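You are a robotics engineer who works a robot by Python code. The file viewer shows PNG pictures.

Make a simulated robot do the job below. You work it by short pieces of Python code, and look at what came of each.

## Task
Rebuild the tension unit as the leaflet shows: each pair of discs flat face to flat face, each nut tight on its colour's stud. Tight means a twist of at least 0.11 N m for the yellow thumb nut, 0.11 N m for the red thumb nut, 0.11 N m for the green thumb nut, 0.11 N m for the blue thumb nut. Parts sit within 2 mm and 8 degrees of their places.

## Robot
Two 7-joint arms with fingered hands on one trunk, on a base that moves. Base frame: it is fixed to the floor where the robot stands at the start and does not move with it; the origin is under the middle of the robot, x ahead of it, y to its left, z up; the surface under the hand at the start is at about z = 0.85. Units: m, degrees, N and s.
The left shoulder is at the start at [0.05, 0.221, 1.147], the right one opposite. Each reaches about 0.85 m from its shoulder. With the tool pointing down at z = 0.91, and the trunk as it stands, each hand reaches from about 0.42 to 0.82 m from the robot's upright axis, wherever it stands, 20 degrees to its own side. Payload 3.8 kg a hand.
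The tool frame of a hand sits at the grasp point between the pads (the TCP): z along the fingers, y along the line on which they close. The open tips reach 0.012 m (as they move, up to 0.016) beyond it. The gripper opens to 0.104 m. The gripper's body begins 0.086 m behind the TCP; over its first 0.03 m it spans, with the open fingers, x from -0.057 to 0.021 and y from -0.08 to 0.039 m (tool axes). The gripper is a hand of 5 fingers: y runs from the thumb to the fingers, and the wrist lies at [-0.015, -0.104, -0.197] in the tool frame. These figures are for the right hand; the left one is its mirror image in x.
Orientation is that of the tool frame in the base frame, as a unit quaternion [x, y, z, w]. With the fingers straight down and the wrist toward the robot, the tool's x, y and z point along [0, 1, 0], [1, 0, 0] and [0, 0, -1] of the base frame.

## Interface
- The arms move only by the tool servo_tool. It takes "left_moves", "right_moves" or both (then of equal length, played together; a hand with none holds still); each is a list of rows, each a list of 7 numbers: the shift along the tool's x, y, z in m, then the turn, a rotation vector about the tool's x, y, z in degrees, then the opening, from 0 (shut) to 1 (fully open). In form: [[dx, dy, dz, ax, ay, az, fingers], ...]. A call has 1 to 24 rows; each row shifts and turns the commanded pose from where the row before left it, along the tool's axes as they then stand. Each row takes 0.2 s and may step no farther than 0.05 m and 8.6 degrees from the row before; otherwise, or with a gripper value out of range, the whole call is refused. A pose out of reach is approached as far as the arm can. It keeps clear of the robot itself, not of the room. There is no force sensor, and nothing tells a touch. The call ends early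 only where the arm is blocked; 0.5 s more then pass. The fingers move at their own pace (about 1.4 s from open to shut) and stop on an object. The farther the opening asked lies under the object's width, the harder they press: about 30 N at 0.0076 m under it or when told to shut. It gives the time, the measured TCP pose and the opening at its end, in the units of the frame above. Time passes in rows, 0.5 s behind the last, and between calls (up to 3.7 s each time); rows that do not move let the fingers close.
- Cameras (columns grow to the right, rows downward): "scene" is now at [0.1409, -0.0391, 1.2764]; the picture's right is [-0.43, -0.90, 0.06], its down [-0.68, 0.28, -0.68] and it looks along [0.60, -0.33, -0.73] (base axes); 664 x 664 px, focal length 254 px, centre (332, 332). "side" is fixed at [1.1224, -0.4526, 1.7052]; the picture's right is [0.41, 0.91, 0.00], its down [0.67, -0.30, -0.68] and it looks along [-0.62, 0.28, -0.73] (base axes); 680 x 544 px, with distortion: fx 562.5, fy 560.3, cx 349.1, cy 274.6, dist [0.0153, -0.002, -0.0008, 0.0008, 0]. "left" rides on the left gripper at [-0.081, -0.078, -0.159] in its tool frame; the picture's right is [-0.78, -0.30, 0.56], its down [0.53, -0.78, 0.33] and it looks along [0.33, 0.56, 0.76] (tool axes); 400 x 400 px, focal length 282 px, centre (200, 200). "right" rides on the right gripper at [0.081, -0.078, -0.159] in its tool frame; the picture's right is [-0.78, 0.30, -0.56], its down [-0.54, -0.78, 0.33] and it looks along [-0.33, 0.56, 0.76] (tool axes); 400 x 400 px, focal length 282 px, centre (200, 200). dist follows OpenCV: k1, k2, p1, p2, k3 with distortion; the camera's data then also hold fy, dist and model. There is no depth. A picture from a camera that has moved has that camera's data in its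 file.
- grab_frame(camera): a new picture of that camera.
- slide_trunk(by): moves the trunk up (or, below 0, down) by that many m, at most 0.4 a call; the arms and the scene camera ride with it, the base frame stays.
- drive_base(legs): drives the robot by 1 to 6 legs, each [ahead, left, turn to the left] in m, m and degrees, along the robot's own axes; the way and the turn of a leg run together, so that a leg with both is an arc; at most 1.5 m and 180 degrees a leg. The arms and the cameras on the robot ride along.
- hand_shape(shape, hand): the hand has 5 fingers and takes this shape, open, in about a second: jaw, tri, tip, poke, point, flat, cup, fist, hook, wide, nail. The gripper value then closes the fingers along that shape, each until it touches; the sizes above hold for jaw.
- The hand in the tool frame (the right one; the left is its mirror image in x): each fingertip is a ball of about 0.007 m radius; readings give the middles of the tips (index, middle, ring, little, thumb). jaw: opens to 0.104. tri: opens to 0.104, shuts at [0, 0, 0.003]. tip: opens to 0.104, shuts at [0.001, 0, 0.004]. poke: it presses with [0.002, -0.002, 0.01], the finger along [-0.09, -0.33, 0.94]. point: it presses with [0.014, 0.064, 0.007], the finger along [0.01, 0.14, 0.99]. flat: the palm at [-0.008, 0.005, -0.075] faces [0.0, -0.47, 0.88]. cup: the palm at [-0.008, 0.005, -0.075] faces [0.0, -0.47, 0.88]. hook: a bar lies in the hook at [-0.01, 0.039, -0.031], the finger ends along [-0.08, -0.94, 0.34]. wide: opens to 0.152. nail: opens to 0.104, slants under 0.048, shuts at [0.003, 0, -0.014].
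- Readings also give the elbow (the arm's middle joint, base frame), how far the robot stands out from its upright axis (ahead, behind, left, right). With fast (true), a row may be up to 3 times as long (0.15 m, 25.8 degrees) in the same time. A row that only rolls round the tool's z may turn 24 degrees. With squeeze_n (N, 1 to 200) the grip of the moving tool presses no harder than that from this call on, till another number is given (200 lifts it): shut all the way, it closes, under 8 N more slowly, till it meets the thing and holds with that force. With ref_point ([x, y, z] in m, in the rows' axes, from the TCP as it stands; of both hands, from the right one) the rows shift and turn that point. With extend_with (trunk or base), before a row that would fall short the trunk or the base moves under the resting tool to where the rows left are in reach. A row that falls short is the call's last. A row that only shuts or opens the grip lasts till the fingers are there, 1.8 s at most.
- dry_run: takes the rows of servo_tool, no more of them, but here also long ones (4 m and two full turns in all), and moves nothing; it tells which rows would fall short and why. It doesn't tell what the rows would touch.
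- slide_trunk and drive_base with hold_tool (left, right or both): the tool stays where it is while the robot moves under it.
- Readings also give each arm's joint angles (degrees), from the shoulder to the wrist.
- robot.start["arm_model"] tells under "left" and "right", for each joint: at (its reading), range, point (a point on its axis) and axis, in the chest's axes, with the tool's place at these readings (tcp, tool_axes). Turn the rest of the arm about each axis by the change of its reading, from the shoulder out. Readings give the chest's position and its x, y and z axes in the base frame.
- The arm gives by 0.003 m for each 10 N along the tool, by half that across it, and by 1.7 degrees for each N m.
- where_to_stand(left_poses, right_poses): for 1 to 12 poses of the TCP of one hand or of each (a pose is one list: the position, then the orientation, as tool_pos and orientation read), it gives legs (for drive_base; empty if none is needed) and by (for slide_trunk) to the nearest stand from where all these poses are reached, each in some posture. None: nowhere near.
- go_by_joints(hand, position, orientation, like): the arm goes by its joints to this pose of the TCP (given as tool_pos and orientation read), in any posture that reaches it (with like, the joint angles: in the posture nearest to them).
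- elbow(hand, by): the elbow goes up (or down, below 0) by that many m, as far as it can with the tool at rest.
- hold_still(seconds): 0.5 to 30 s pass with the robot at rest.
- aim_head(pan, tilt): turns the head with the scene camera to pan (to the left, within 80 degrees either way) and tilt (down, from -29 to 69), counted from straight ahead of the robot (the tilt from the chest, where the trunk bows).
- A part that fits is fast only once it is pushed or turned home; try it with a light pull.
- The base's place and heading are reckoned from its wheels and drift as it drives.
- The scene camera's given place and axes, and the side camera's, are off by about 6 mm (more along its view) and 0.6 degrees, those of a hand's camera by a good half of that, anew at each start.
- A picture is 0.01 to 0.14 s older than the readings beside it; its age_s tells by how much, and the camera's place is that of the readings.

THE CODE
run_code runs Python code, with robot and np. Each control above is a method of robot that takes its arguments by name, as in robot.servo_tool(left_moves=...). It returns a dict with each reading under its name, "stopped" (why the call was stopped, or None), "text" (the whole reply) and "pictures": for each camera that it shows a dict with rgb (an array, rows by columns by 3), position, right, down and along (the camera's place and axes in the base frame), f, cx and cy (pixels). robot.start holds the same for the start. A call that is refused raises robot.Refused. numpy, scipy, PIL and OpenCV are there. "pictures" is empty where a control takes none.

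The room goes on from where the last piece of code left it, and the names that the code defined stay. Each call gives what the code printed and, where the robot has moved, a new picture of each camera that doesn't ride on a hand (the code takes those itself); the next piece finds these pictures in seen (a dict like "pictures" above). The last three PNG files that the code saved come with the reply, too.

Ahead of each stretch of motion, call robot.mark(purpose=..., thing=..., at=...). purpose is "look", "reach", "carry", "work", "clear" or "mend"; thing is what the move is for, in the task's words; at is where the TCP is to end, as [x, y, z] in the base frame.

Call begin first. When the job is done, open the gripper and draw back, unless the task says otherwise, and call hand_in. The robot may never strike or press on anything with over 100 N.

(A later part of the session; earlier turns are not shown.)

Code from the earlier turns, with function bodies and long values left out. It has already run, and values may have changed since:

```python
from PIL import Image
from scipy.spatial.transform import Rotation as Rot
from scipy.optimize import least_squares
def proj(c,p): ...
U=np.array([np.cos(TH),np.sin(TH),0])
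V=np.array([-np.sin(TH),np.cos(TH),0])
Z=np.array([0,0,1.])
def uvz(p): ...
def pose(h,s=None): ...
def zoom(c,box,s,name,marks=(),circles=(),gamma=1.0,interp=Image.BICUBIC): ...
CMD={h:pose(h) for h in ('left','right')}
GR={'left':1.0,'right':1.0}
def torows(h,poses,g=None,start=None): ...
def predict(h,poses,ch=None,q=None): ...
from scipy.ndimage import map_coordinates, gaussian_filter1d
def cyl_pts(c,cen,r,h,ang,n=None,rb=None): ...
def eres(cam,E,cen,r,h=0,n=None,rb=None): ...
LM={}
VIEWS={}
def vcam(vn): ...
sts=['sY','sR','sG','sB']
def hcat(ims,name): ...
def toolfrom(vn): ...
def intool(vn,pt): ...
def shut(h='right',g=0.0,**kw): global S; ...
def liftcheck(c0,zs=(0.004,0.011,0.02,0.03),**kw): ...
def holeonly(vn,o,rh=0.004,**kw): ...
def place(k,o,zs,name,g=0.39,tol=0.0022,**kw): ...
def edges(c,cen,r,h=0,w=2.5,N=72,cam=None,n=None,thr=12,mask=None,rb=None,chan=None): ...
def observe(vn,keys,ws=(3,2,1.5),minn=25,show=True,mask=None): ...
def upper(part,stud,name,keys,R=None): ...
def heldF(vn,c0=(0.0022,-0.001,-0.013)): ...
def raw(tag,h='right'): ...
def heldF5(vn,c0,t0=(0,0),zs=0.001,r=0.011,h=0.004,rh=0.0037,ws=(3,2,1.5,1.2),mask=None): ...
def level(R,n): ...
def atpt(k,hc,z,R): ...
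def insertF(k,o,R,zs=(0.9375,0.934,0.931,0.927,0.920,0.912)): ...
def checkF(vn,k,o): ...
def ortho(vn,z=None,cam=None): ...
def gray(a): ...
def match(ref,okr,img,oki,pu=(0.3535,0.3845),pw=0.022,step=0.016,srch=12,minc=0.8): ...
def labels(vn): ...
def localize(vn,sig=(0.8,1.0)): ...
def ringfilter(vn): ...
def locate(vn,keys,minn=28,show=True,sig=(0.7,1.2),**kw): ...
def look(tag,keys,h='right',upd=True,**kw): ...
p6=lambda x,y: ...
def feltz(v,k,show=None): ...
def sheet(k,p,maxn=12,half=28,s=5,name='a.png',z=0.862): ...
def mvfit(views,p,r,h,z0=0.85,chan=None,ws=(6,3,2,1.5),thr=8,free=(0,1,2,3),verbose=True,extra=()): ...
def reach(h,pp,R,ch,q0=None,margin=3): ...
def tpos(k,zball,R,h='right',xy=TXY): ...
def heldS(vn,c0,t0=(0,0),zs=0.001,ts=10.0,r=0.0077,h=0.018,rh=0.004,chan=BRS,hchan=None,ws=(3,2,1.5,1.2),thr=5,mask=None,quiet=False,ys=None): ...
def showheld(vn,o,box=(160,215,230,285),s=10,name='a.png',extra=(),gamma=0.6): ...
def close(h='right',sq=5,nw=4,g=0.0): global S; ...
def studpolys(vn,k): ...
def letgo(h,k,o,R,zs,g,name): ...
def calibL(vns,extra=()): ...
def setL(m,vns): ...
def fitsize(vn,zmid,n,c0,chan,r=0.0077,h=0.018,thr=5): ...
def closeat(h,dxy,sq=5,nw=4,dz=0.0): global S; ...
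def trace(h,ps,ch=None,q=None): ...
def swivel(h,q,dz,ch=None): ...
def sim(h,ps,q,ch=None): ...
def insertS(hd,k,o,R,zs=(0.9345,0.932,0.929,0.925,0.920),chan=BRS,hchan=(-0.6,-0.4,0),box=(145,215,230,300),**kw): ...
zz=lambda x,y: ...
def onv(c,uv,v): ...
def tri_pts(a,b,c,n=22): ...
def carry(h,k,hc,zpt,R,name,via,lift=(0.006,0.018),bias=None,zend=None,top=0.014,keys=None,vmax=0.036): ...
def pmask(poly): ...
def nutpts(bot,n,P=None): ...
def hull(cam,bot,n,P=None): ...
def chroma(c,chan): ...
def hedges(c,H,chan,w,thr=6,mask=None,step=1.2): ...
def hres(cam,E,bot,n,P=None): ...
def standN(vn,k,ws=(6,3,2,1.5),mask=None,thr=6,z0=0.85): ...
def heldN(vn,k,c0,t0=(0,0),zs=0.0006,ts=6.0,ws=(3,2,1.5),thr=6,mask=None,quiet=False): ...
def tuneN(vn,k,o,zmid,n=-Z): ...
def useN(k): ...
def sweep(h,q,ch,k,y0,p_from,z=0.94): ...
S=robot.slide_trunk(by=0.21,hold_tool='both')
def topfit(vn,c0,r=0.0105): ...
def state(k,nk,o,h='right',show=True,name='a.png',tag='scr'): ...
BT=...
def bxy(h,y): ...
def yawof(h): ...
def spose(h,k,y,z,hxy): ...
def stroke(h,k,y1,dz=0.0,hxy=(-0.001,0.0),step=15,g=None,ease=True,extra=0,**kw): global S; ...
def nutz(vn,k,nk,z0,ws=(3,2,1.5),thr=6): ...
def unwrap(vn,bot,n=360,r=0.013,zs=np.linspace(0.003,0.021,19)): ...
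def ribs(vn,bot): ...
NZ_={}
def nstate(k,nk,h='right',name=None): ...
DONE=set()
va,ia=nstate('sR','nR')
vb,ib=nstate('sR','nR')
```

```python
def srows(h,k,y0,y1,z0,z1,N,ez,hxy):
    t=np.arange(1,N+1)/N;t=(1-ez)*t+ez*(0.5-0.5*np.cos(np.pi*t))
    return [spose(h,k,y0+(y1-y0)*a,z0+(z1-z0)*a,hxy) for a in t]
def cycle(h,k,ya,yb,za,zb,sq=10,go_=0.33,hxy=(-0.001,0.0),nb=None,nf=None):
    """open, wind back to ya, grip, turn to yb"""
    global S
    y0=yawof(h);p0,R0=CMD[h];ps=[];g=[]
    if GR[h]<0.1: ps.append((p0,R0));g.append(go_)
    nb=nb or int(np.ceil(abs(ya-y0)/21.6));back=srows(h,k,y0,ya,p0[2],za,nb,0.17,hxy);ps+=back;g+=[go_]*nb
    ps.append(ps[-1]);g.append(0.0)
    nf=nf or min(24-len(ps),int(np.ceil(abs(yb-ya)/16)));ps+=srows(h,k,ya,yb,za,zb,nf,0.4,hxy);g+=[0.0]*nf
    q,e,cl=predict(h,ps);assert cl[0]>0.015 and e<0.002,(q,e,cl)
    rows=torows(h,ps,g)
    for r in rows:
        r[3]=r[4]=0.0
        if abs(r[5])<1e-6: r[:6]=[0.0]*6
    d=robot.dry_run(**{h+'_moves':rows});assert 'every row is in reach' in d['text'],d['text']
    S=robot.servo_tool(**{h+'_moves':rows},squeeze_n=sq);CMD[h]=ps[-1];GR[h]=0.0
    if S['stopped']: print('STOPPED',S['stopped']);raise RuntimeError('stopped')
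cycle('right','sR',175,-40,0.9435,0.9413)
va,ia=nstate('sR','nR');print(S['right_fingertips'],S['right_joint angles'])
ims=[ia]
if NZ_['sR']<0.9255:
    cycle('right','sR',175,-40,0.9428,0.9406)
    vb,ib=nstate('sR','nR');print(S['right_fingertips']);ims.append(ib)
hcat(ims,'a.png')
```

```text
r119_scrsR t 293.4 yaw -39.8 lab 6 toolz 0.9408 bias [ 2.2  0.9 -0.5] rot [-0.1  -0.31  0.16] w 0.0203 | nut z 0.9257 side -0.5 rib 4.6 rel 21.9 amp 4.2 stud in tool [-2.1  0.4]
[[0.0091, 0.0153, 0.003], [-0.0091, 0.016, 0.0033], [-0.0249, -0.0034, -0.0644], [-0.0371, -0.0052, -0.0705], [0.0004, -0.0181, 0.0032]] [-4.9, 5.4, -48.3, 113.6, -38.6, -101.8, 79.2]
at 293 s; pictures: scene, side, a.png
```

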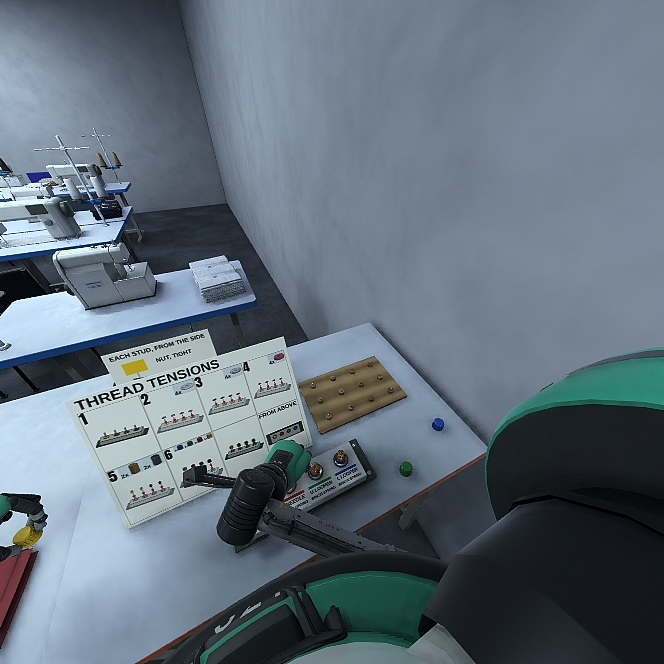

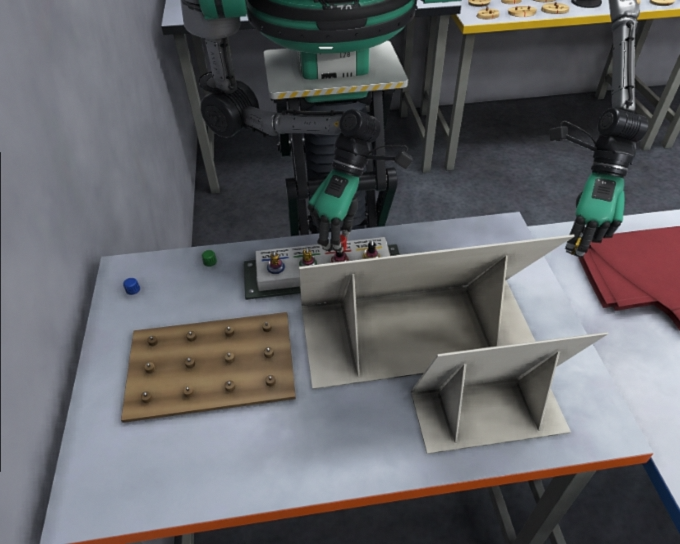

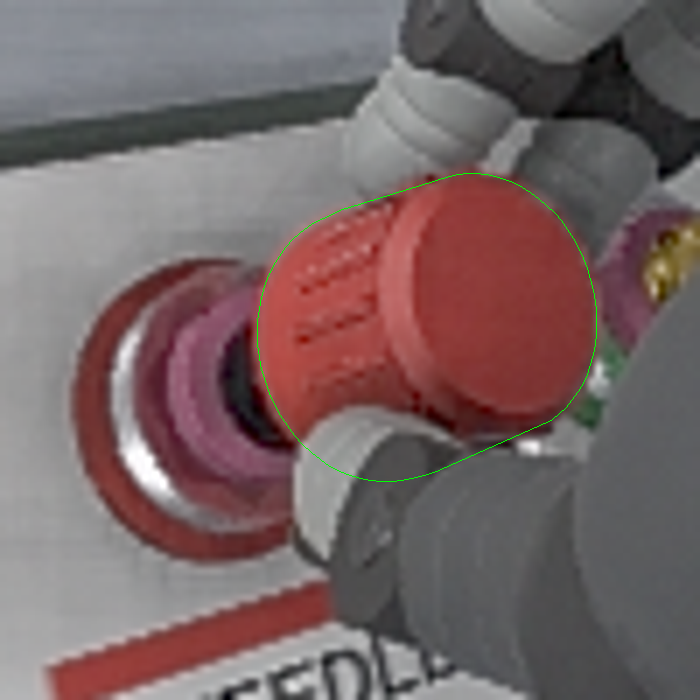

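```python
def topz(vn,k,z0,r=0.0105,chan=None,thr=2.5):
    cam=vcam(vn);c=VIEWS[vn]['c'];xy=LM[k]['c'][:2];a=cam['position'][:2]-xy;a/=np.linalg.norm(a);side=np.array([-a[1],a[0]]);x=np.array([z0*1e3,0.])
    cen=lambda y:np.r_[xy+side*y[1]*1e-3,y[0]*1e-3]
    for w in (2,1.5,1.2):
        E=edges(c,cen(x),r,0,w,N=120,cam=cam,thr=thr,chan=chan);pt,rad=cyl_pts(cam,cen(x),r,0,E[:,0]);E=E[rad[:,:2]@a>0.0]
        s=least_squares(lambda y:eres(cam,E,cen(y),r,0),x,loss='cauchy',f_scale=0.3);x=s.x
    return x.round(2),len(E),np.median(np.abs(s.fun)).round(2)
for vv in [v for v in VIEWS if 'scrsR' in v]:
    b=VIEWS[vv].get('bot',nutz(vv,'sR','nR',0.928)[0]);print(vv,round(b[2]*1e3,2),topz(vv,'sR',b[2]+0.0236),topz(vv,'sR',b[2]+0.0236,chan=(-.33,-.33,-.33)))
vl=raw('peek','left')
SD=robot.grab_frame(camera='side')['pictures']['side']
cam=vcam(vl);print(proj(cam,LM['sR']['c']))
zoom(VIEWS[vl]['c'],(0,0,400,400),3,'a.png',gamma=0.7)
zoom(SD,(300,215,390,275),14,'b.png',gamma=0.8);
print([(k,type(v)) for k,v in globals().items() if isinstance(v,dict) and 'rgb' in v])
```

```text
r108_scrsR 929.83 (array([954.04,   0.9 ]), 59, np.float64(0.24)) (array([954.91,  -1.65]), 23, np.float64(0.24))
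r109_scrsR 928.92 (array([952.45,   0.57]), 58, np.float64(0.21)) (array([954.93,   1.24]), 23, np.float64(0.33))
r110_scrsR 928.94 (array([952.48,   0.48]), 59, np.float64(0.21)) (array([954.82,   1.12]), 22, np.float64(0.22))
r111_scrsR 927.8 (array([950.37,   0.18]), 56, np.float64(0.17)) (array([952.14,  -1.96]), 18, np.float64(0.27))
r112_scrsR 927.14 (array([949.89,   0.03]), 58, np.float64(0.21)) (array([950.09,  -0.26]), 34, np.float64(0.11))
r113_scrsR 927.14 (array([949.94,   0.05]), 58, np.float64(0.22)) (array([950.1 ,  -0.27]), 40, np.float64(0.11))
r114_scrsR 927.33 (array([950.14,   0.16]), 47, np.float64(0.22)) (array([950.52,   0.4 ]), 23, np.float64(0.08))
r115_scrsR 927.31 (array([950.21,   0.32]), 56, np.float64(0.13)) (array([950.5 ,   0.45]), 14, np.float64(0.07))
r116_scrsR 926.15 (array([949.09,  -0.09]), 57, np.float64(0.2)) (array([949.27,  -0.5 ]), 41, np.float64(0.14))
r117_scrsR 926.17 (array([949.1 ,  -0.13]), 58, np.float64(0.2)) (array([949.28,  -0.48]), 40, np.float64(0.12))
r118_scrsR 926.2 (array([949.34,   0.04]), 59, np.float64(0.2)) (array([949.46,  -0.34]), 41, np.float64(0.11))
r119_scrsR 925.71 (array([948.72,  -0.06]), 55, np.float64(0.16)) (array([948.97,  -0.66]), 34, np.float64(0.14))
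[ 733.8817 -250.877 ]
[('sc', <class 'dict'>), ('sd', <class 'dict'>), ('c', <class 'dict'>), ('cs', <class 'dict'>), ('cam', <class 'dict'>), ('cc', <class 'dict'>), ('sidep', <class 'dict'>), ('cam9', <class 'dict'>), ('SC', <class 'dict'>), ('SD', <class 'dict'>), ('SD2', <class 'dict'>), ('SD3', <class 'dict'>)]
at 293 s; pictures: a.png, b.png
```

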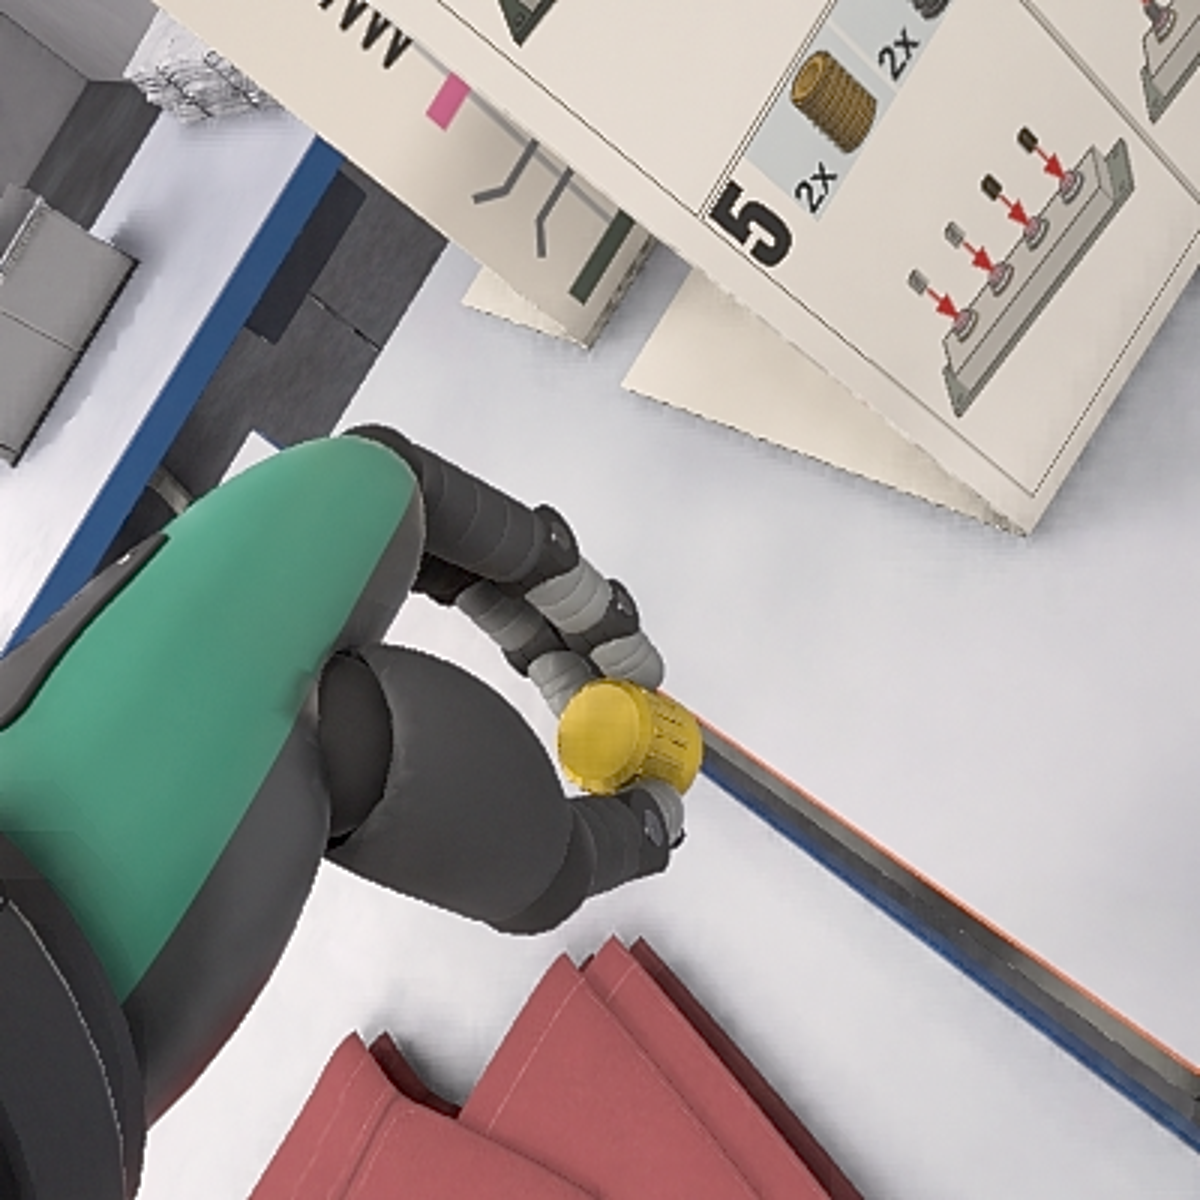

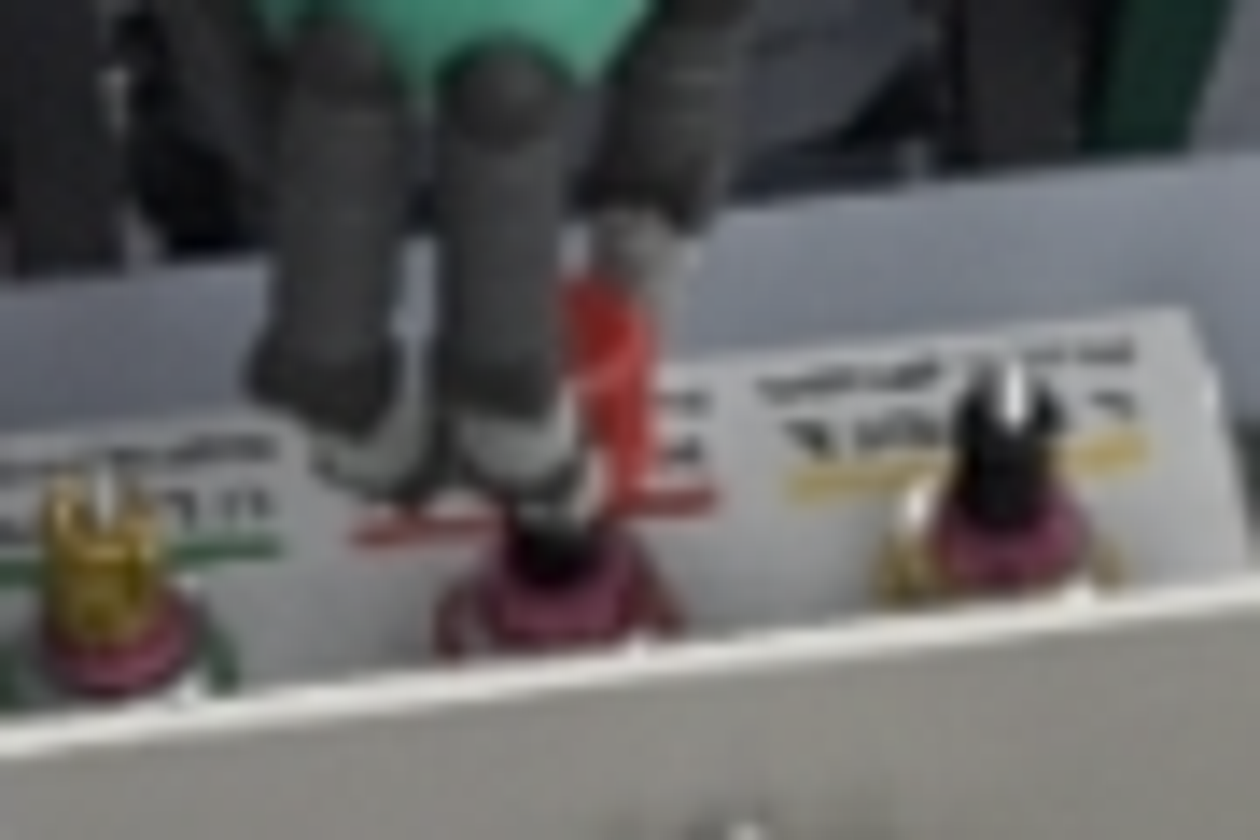

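```python
LOG={}
def screw(h,k,nk,n,ya,yb,sq=10,hb=0.0125,zb=(-0.0023,-0.0016),zstop=None,hxy=(-0.001,0.0)):
    ims=[]
    for i in range(n):
        z0=NZ_[k];v0=[v for v in VIEWS if 'scr'+k in v][-1];ph0=ribs(v0,VIEWS[v0]['bot'])[0];t0=topz(v0,k,z0+0.0232)[0][0]
        zt=z0+hb+0.0035
        cycle(h,k,ya,yb,zt-zb[0],zt-zb[1]-0.0006*abs(yb-ya)/215-0.0003,sq=sq,hxy=hxy)
        v,im=nstate(k,nk,h);ims.append(im);ph=ribs(v,VIEWS[v]['bot'])[0];t1=topz(v,k,NZ_[k]+0.0232)[0][0]
        slip=(ph-ph0+abs(yb-ya))%22.5;dz=0.5*((NZ_[k]-z0)*1e3+t1-t0)
        print('    dz %.2f (%.2f) slip %.1f'%(dz,t1-t0,slip),np.round(np.array(S[h+'_fingertips'])[[0,1,4]]*1e3,1).tolist())
        LOG.setdefault(k,[]).append((dz,slip))
        if dz>-0.3 or not(1<slip<11) or (zstop and NZ_[k]<zstop): break
    hcat(ims,'a.png')
screw('right','sR','nR',2,175,-40)
```

```text
r121_scrsR t 300.4 yaw -38.2 lab 6 toolz 0.9414 bias [ 2.   0.8 -1. ] rot [-0.08 -0.12  1.84] w 0.0205 | nut z 0.9251 side -0.3 rib 21.4 rel 14.6 amp 4.6 stud in tool [-2.   0.4]
    dz -0.84 (-1.11) slip 6.8 [[9.1, 14.9, 3.8], [-8.9, 17.5, 2.4], [0.4, -18.1, 3.2]]
r122_scrsR t 307.3 yaw -39.7 lab 6 toolz 0.9404 bias [ 1.4 -0.2 -1.4] rot [ 0.04 -0.11  0.32] w 0.0195 | nut z 0.9245 side -0.4 rib 11.7 rel 6.4 amp 4.6 stud in tool [-0.8  0.3]
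    dz -0.60 (-0.61) slip 2.8 [[9.1, 16.5, 4.3], [-9.3, 14.8, 3.4], [0.4, -18.1, 3.2]]
at 307 s; pictures: scene, side, a.png
```

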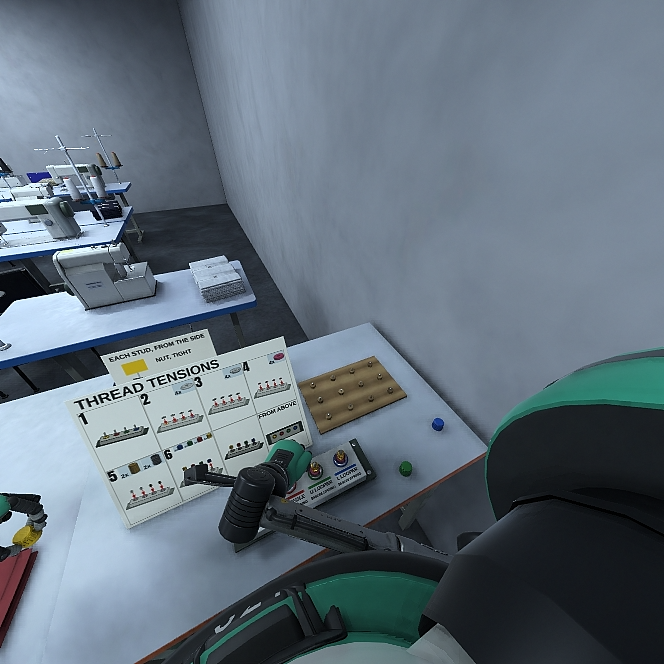

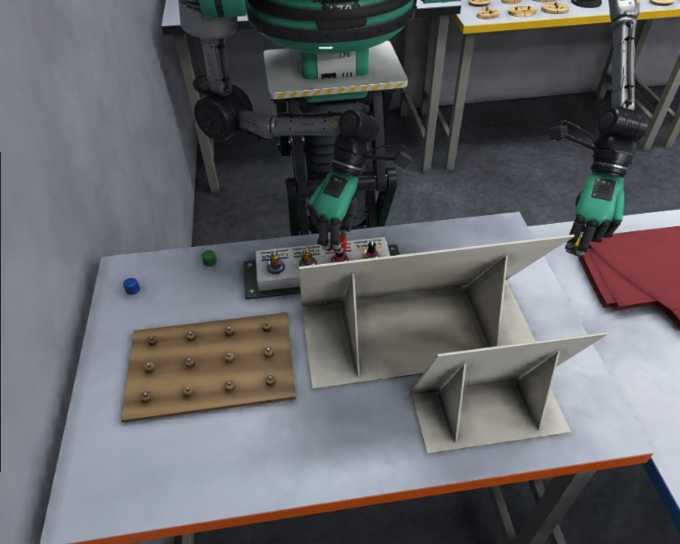

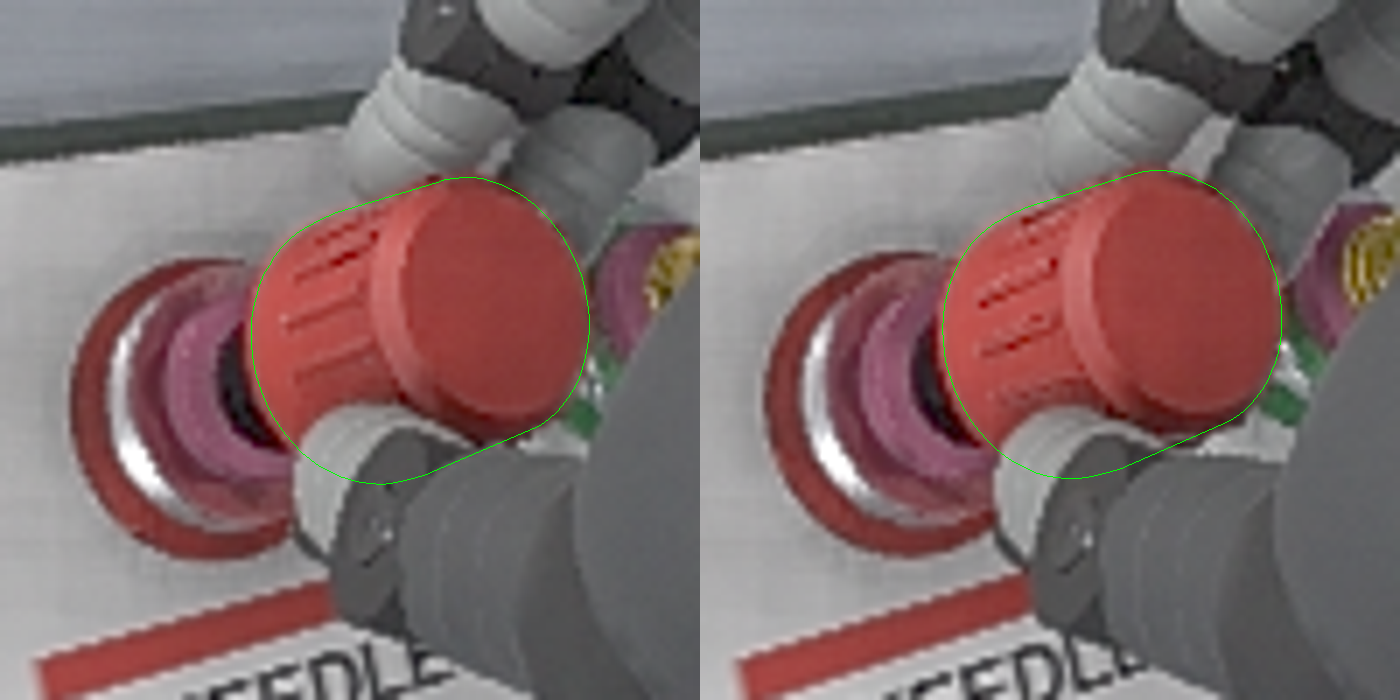

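```python
def relph(v):
    R=toolfrom(v)[1];yaw=np.degrees(np.arctan2(R[:,1]@V,R[:,1]@U));return (ribs(v,VIEWS[v]['bot'])[0]-yaw)%22.5
def screw(h,k,nk,n,ya,yb,sq=10,hb=0.0125,zb=(-0.0023,-0.0016),zstop=None,hxy=(-0.001,0.0),check=True):
    ims=[]
    for i in range(n):
        z0=NZ_[k];v0=[v for v in VIEWS if 'scr'+k in v][-1];ph0=relph(v0);t0=topz(v0,k,z0+0.0232)[0][0];yprev=yawof(h)
        zt=z0+hb+0.0035
        cycle(h,k,ya,yb,zt-zb[0],zt-zb[1]-0.0006*abs(yb-ya)/215-0.0003,sq=sq,hxy=hxy)
        v,im=nstate(k,nk,h);ims.append(im);ph=relph(v);t1=topz(v,k,NZ_[k]+0.0232)[0][0]
        slip=(ph-ph0+ya-yprev+5)%22.5-5;dz=0.5*((NZ_[k]-z0)*1e3+t1-t0)
        print('    dz %.2f (%.2f) slip %.1f'%(dz,t1-t0,slip),np.round(np.array(S[h+'_fingertips'])[[0,1,4]]*1e3,1).tolist(),S[h+'_joint angles'])
        LOG.setdefault(k,[]).append((dz,slip))
        if check and (dz>-0.3 or not(1<slip<9.5)) or (zstop and NZ_[k]<zstop): break
    W=Image.new('RGB',(700*min(2,len(ims)),700*((len(ims)+1)//2)))
    for i,im in enumerate(ims): W.paste(im,(700*(i%2),700*(i//2)))
    W.save('a.png')
screw('right','sR','nR',3,175,-40)
```

```text
r123_scrsR t 314.1 yaw -38.2 lab 6 toolz 0.9400 bias [ 2.3 -0.2 -1.2] rot [ 0.13 -0.17  1.8 ] w 0.0169 | nut z 0.9240 side -0.3 rib 9.2 rel 2.4 amp 4.6 stud in tool [-1.3 -0.4]
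    dz -0.40 (-0.25) slip 8.5 [[9.6, 14.0, 4.0], [-8.0, 14.2, 3.9], [0.3, -19.5, 2.3]] [-0.4, 9.2, -51.8, 113.7, -33.0, -104.8, 83.6]
r124_scrsR t 321.0 yaw -40.0 lab 6 toolz 0.9397 bias [ 1.7  0.1 -1. ] rot [ 0.1  -0.13 -0.05] w 0.0182 | nut z 0.9236 side -0.4 rib 21.4 rel 16.4 amp 4.5 stud in tool [-1.2  0.2]
    dz -0.51 (-0.63) slip 4.0 [[8.3, 15.3, 3.8], [-8.6, 15.5, 3.9], [0.0, -18.2, 2.8]] [1.0, 10.2, -53.0, 113.6, -31.5, -105.9, 85.1]
r125_scrsR t 327.9 yaw -39.9 lab 6 toolz 0.9381 bias [-0.8 -4.6 -2.2] rot [-0.   -0.17  0.08] w 0.0176 | nut z 0.9235 side -0.3 rib 17.1 rel 12.0 amp 4.2 stud in tool [ 4.  -0.8]
    dz -0.07 (-0.02) slip 8.1 [[9.0, 15.8, 3.4], [-8.8, 11.1, 2.6], [-6.2, -15.2, 1.5]] [1.6, 11.6, -53.8, 114.0, -30.3, -106.2, 86.4]
at 328 s; pictures: scene, side, a.png
```

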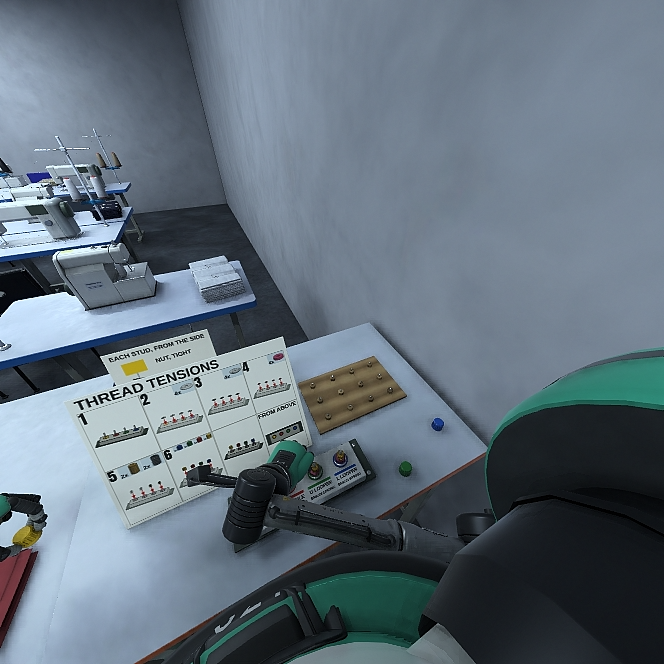

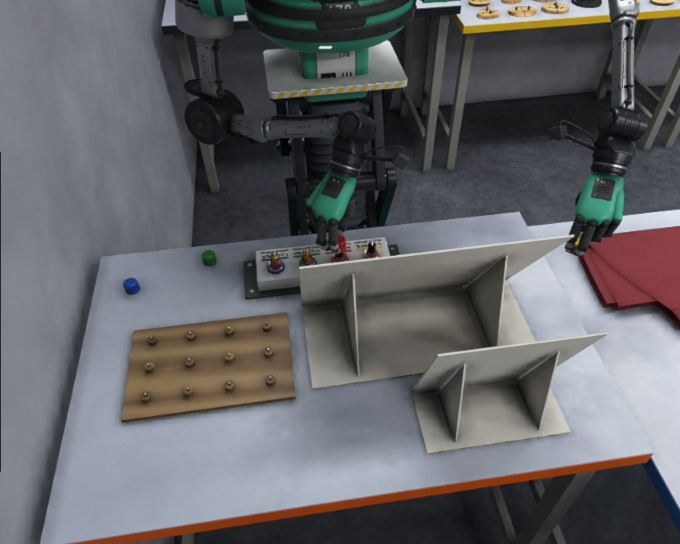

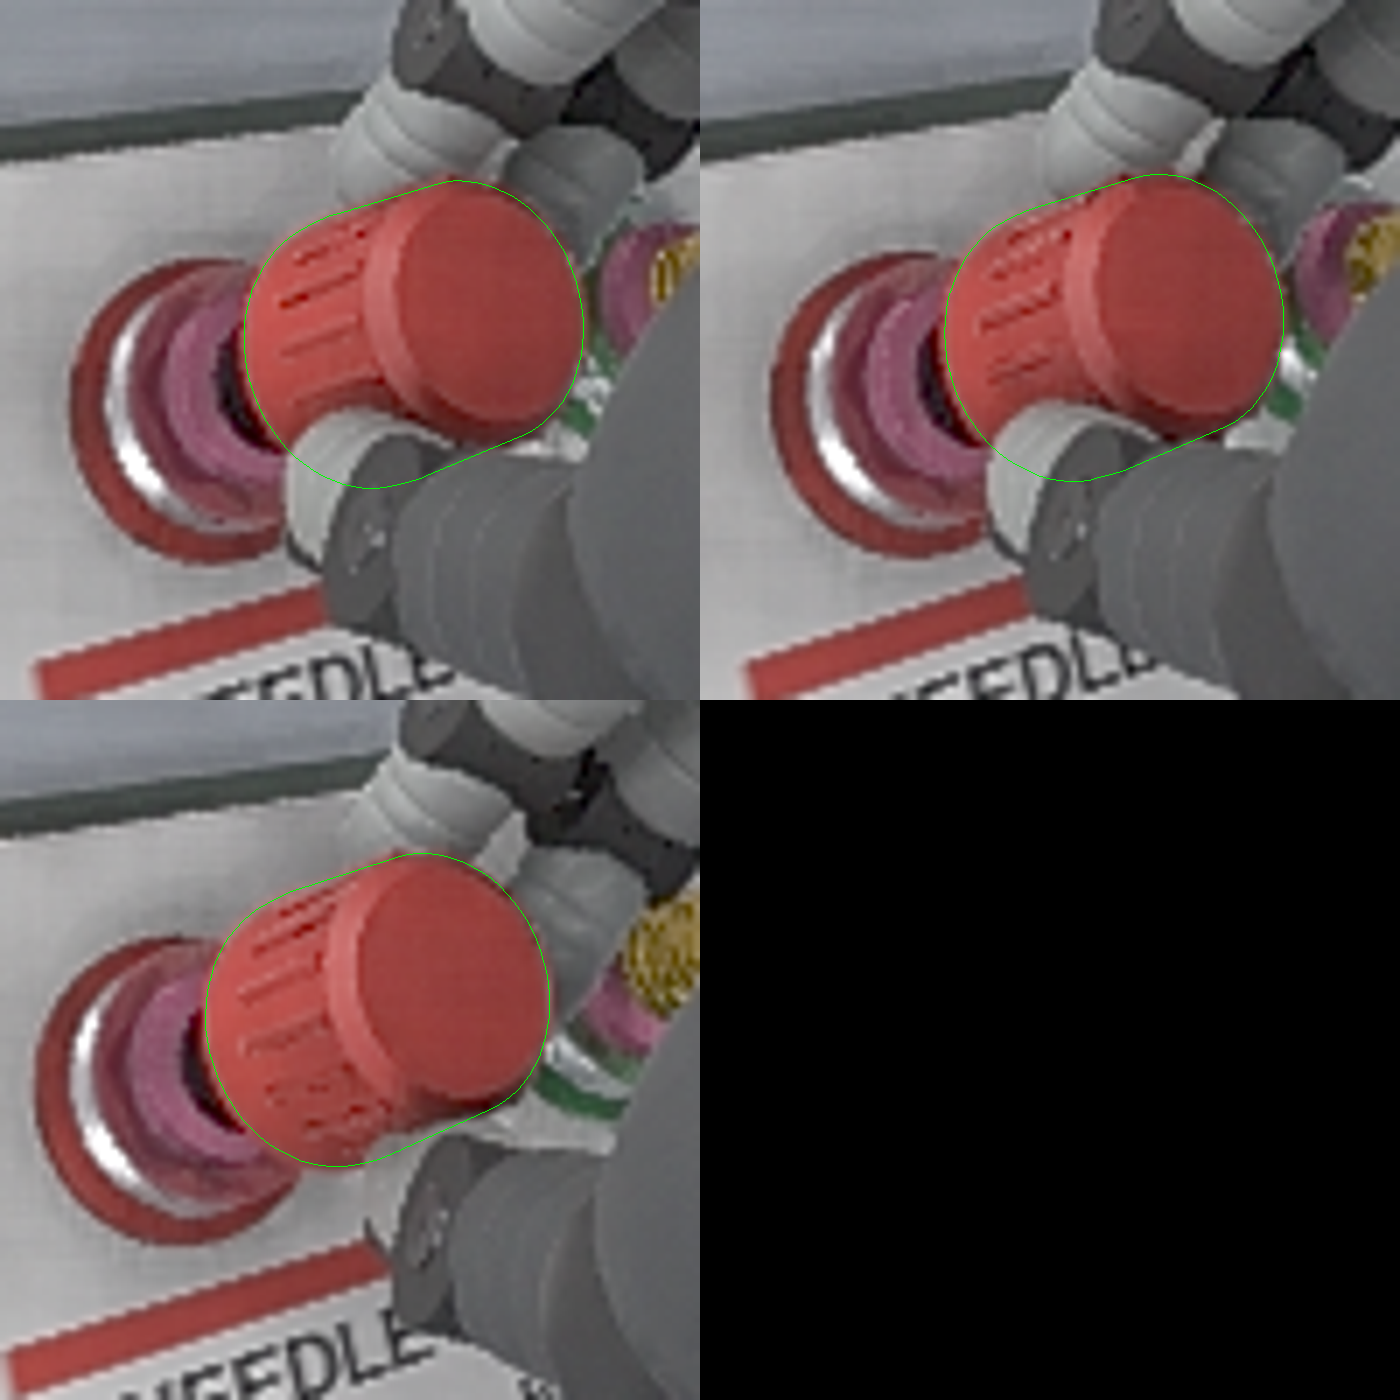

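```python
def snug(h,k,nk,ya,yb,sq=22,hb=0.0125,zb=-0.0017,hxy=(-0.001,0.0)):
    global S
    zt=NZ_[k]+hb+0.0035-zb;y0=yawof(h);p0,R0=CMD[h];ps=[];g=[]
    if GR[h]<0.1: ps.append((p0,R0));g.append(0.33)
    nb=max(1,int(np.ceil(abs(ya-y0)/18)));ps+=srows(h,k,y0,ya,p0[2],zt,nb,0.2,hxy);g+=[0.33]*nb
    ps+=[ps[-1]];g+=[0.0]
    rows=torows(h,ps,g)
    for r in rows:
        r[3]=r[4]=0.0
        if abs(r[5])<1e-6: r[:6]=[0.0]*6
    S=robot.servo_tool(**{h+'_moves':rows},squeeze_n=sq);CMD[h]=ps[-1];GR[h]=0.0
    va,ia=nstate(k,nk,h);print('    ',np.round(np.array(S[h+'_fingertips'])[[0,1,4]]*1e3,1).tolist())
    ps=srows(h,k,ya,yb,zt,zt,int(np.ceil(abs(yb-ya)/6)),0.2,hxy);rows=torows(h,ps+[ps[-1]],0.0)
    for r in rows: r[3]=r[4]=0.0
    S=robot.servo_tool(**{h+'_moves':rows});CMD[h]=ps[-1]
    vb,ib=nstate(k,nk,h);print('    ',np.round(np.array(S[h+'_fingertips'])[[0,1,4]]*1e3,1).tolist(),S['stopped'],'read rot',Rot.from_matrix(pose(h)[1]@CMD[h][1].T).as_rotvec(degrees=True).round(2))
    return ia,ib
ia,ib=snug('right','sR','nR',-10,-28)
hcat([ia,ib],'a.png')
```

```text
r126_scrsR t 330.8 yaw -10.2 lab 14 toolz 0.9390 bias [ 1.6 -0.8 -2.2] rot [-0.09 -0.23 -0.16] w 0.0214 | nut z 0.9235 side -0.1 rib 17.5 rel 5.1 amp 4.4 stud in tool [-0.5 -0.2]
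     [[9.0, 15.8, 3.4], [-8.0, 15.6, 4.7], [-0.1, -20.1, 3.0]]
r127_scrsR t 332.0 yaw -27.6 lab 7 toolz 0.9385 bias [ 1.4  1.1 -2.6] rot [-0.02 -0.15  0.4 ] w 0.0168 | nut z 0.9235 side -0.3 rib 16.6 rel 21.7 amp 4.1 stud in tool [-2.1  0.8]
     [[9.4, 13.1, 4.4], [-10.7, 16.2, 3.0], [-5.8, -16.5, 2.2]] None read rot [ 0.03 -0.36  0.33]
at 332 s; pictures: scene, side, a.png
```

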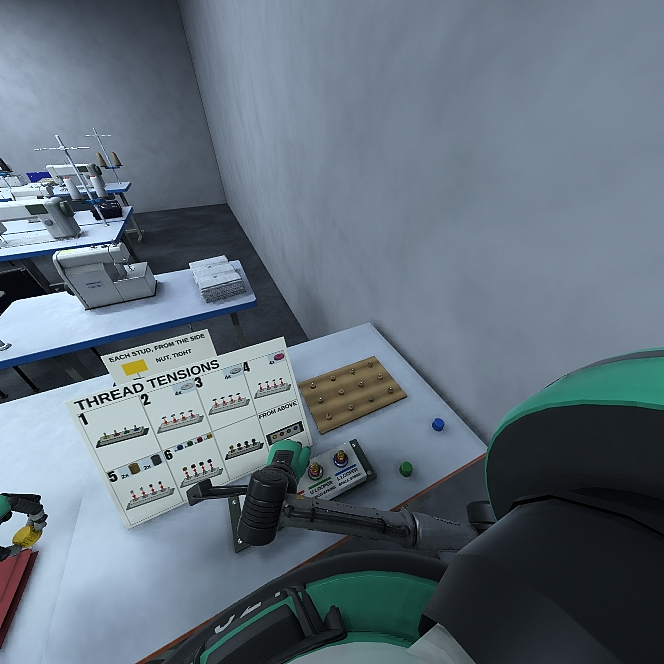

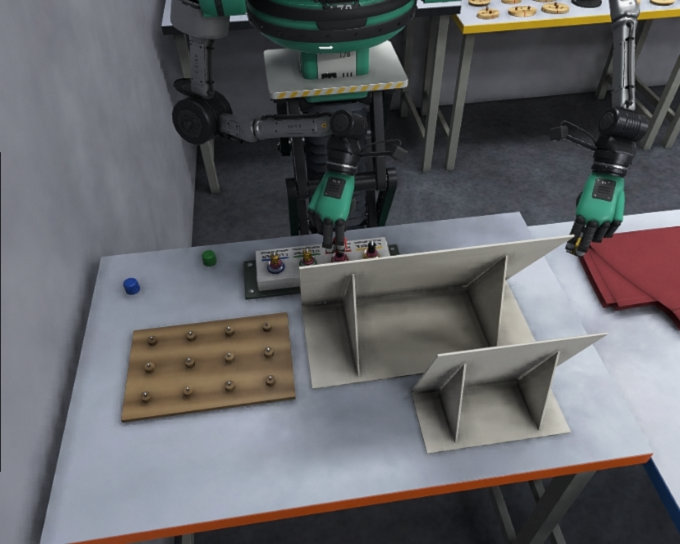

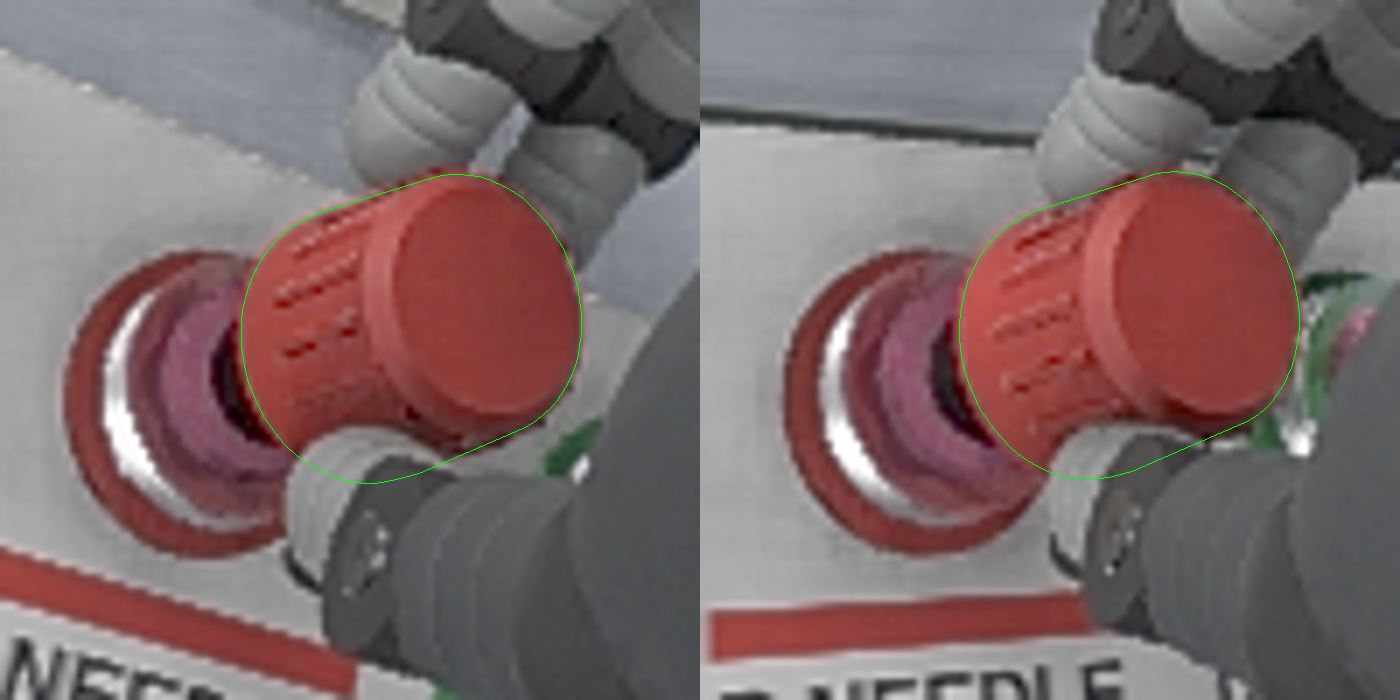

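```python
robot.mark(purpose='clear',thing='red thumb nut',at=[float(x) for x in np.round(np.r_[LM['sR']['c'][:2],0.98],3)])
shut('right',0.39)
va,ia=nstate('sR','nR');ia.save('a.png')
print(Rot.from_matrix(pose('right')[1]@CMD['right'][1].T).as_rotvec(degrees=True).round(2),S['right_joint angles'])
```

```text
t 333.7 w 0.0409 [0.0092, 0.0266, 0.0039] [-0.0087, 0.0286, 0.003] [0.0002, -0.0276, 0.0039] None
r128_scrsR t 333.7 yaw -27.8 lab 5 toolz 0.9390 bias [ 1.  -0.2 -2.1] rot [-0.07 -0.14  0.23] w 0.0409 | nut z 0.9235 side -0.1 rib 17.6 rel 0.4 amp 4.1 stud in tool [-0.7  0.6]
[-0.12 -0.3   0.33] [2.8, 16.8, -55.8, 117.4, -26.0, -100.1, 79.5]
at 334 s; pictures: scene, side, a.png
```

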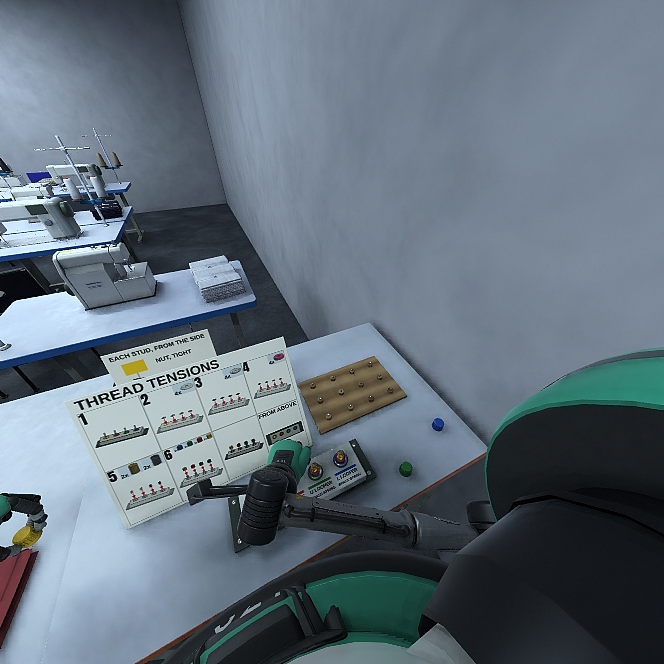

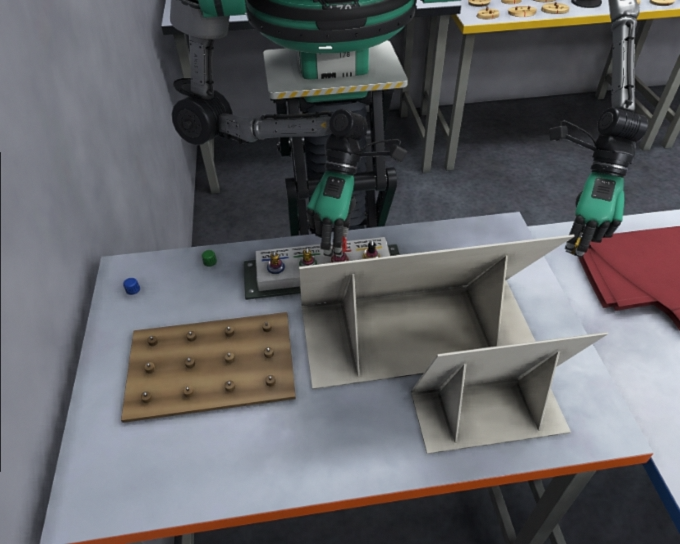

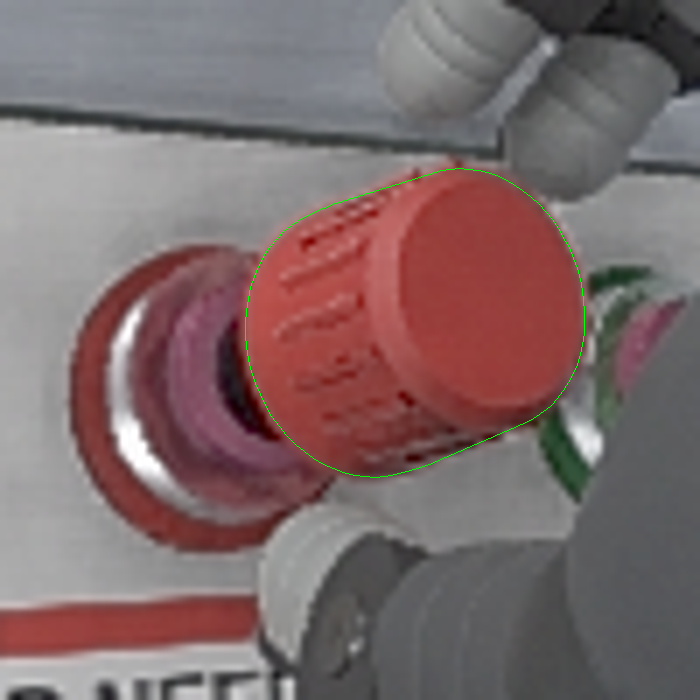

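```python
def free(vn):
    v=VIEWS[vn];keep=v['noise'].copy();localize(vn,(10,20));p,R=toolfrom(vn);v['noise']=keep
    cp,cR=v['cmd'];return (cR.T@(p-cp)*1e3).round(1),Rot.from_matrix(R@cR.T).as_rotvec(degrees=True).round(2),len(v['pts']),list(v['obs'])
for vv in [v for v in VIEWS if 'scrsR' in v]: print(vv,free(vv),Rot.from_matrix(pose('right',VIEWS[vv]['S'])[1]@VIEWS[vv]['cmd'][1].T).as_rotvec(degrees=True).round(2))
zoom(VIEWS['r127_scrsR']['c'],(0,0,400,400),3,'a.png',gamma=0.8);
```

```text
r108_scrsR (array([ 0.3, -1.2,  1.1]), array([0.09, 0.22, 0.09]), 8, ['sG']) [-0.21 -0.09  0.07]
r109_scrsR (array([ 0.5, -1.2, -0.4]), array([0.15, 0.09, 0.07]), 8, ['sG']) [-0.06 -0.15  0.07]
r110_scrsR (array([ 0.5, -1.3, -0.4]), array([0.16, 0.09, 0.07]), 8, ['sG']) [-0.06 -0.15  0.07]
r111_scrsR (array([0.8, 0.1, 0.7]), array([ 0.08, -0.19,  1.06]), 10, ['sY', 'sG']) [0.19 0.17 0.12]
r112_scrsR (array([2.6, 0.8, 0.5]), array([-0.04,  0.84,  0.33]), 6, ['sY']) [-0.12 -0.3   0.12]
r113_scrsR (array([1.3, 2.4, 2.1]), array([-0.1 ,  0.99,  0.08]), 6, ['sY']) [-0.17 -0.19  0.12]
r114_scrsR (array([ 1.1, -2.2,  2.4]), array([ 0.1 ,  0.2 , -0.07]), 8, ['sG', 'sB']) [-0.23  0.12  0.1 ]
r115_scrsR (array([ 1. , -1.9,  2.2]), array([ 0.34,  0.29, -0.04]), 8, ['sG']) [-0.07  0.09 -0.06]
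r116_scrsR (array([1.4, 2.1, 0.6]), array([-0.04,  0.34,  1.48]), 6, ['sY']) [-0.08 -0.51  0.21]
r117_scrsR (array([1.4, 2.1, 0.6]), array([-0.05,  0.35,  1.48]), 6, ['sY']) [-0.08 -0.51  0.21]
r118_scrsR (array([2.6, 2.2, 2.2]), array([-0.42,  0.84, -0.09]), 5, ['sY']) [-0.33 -0.1  -0.15]
r119_scrsR (array([2.8, 1.7, 1.3]), array([-0.05,  0.71,  0.22]), 6, ['sY']) [-0.16 -0.65 -0.01]
r121_scrsR (array([2.3, 1.3, 1.4]), array([-0.09,  0.32,  1.94]), 6, ['sY']) [-0.15 -0.29  0.21]
r122_scrsR (array([0.9, 1.4, 1.6]), array([0.18, 0.07, 0.42]), 6, ['sY']) [ 0.07 -0.22 -0.15]
r123_scrsR (array([1.8, 2.3, 1.8]), array([0.2 , 0.52, 1.9 ]), 6, ['sY']) [ 0.25 -0.4  -0.15]
r124_scrsR (array([1.6, 1.7, 1.5]), array([0.07, 0.53, 0.  ]), 6, ['sY']) [ 0.21 -0.29 -0.26]
r125_scrsR (array([-3.4,  2.8,  2.7]), array([0.01, 0.62, 0.16]), 6, ['sY']) [-0.01 -0.36 -0.37]
r126_scrsR (array([-0.5,  2. ,  2.5]), array([-0.06,  0.07, -0.17]), 14, ['sY']) [-0.11 -0.47 -0.18]
r127_scrsR (array([2.3, 1.6, 3.5]), array([0.09, 0.99, 0.42]), 7, ['sY']) [ 0.03 -0.36  0.33]
r128_scrsR (array([0.8, 1.7, 2.7]), array([-0.02,  0.86,  0.25]), 5, ['sY']) [-0.12 -0.3   0.33]
at 334 s; pictures: a.png
```

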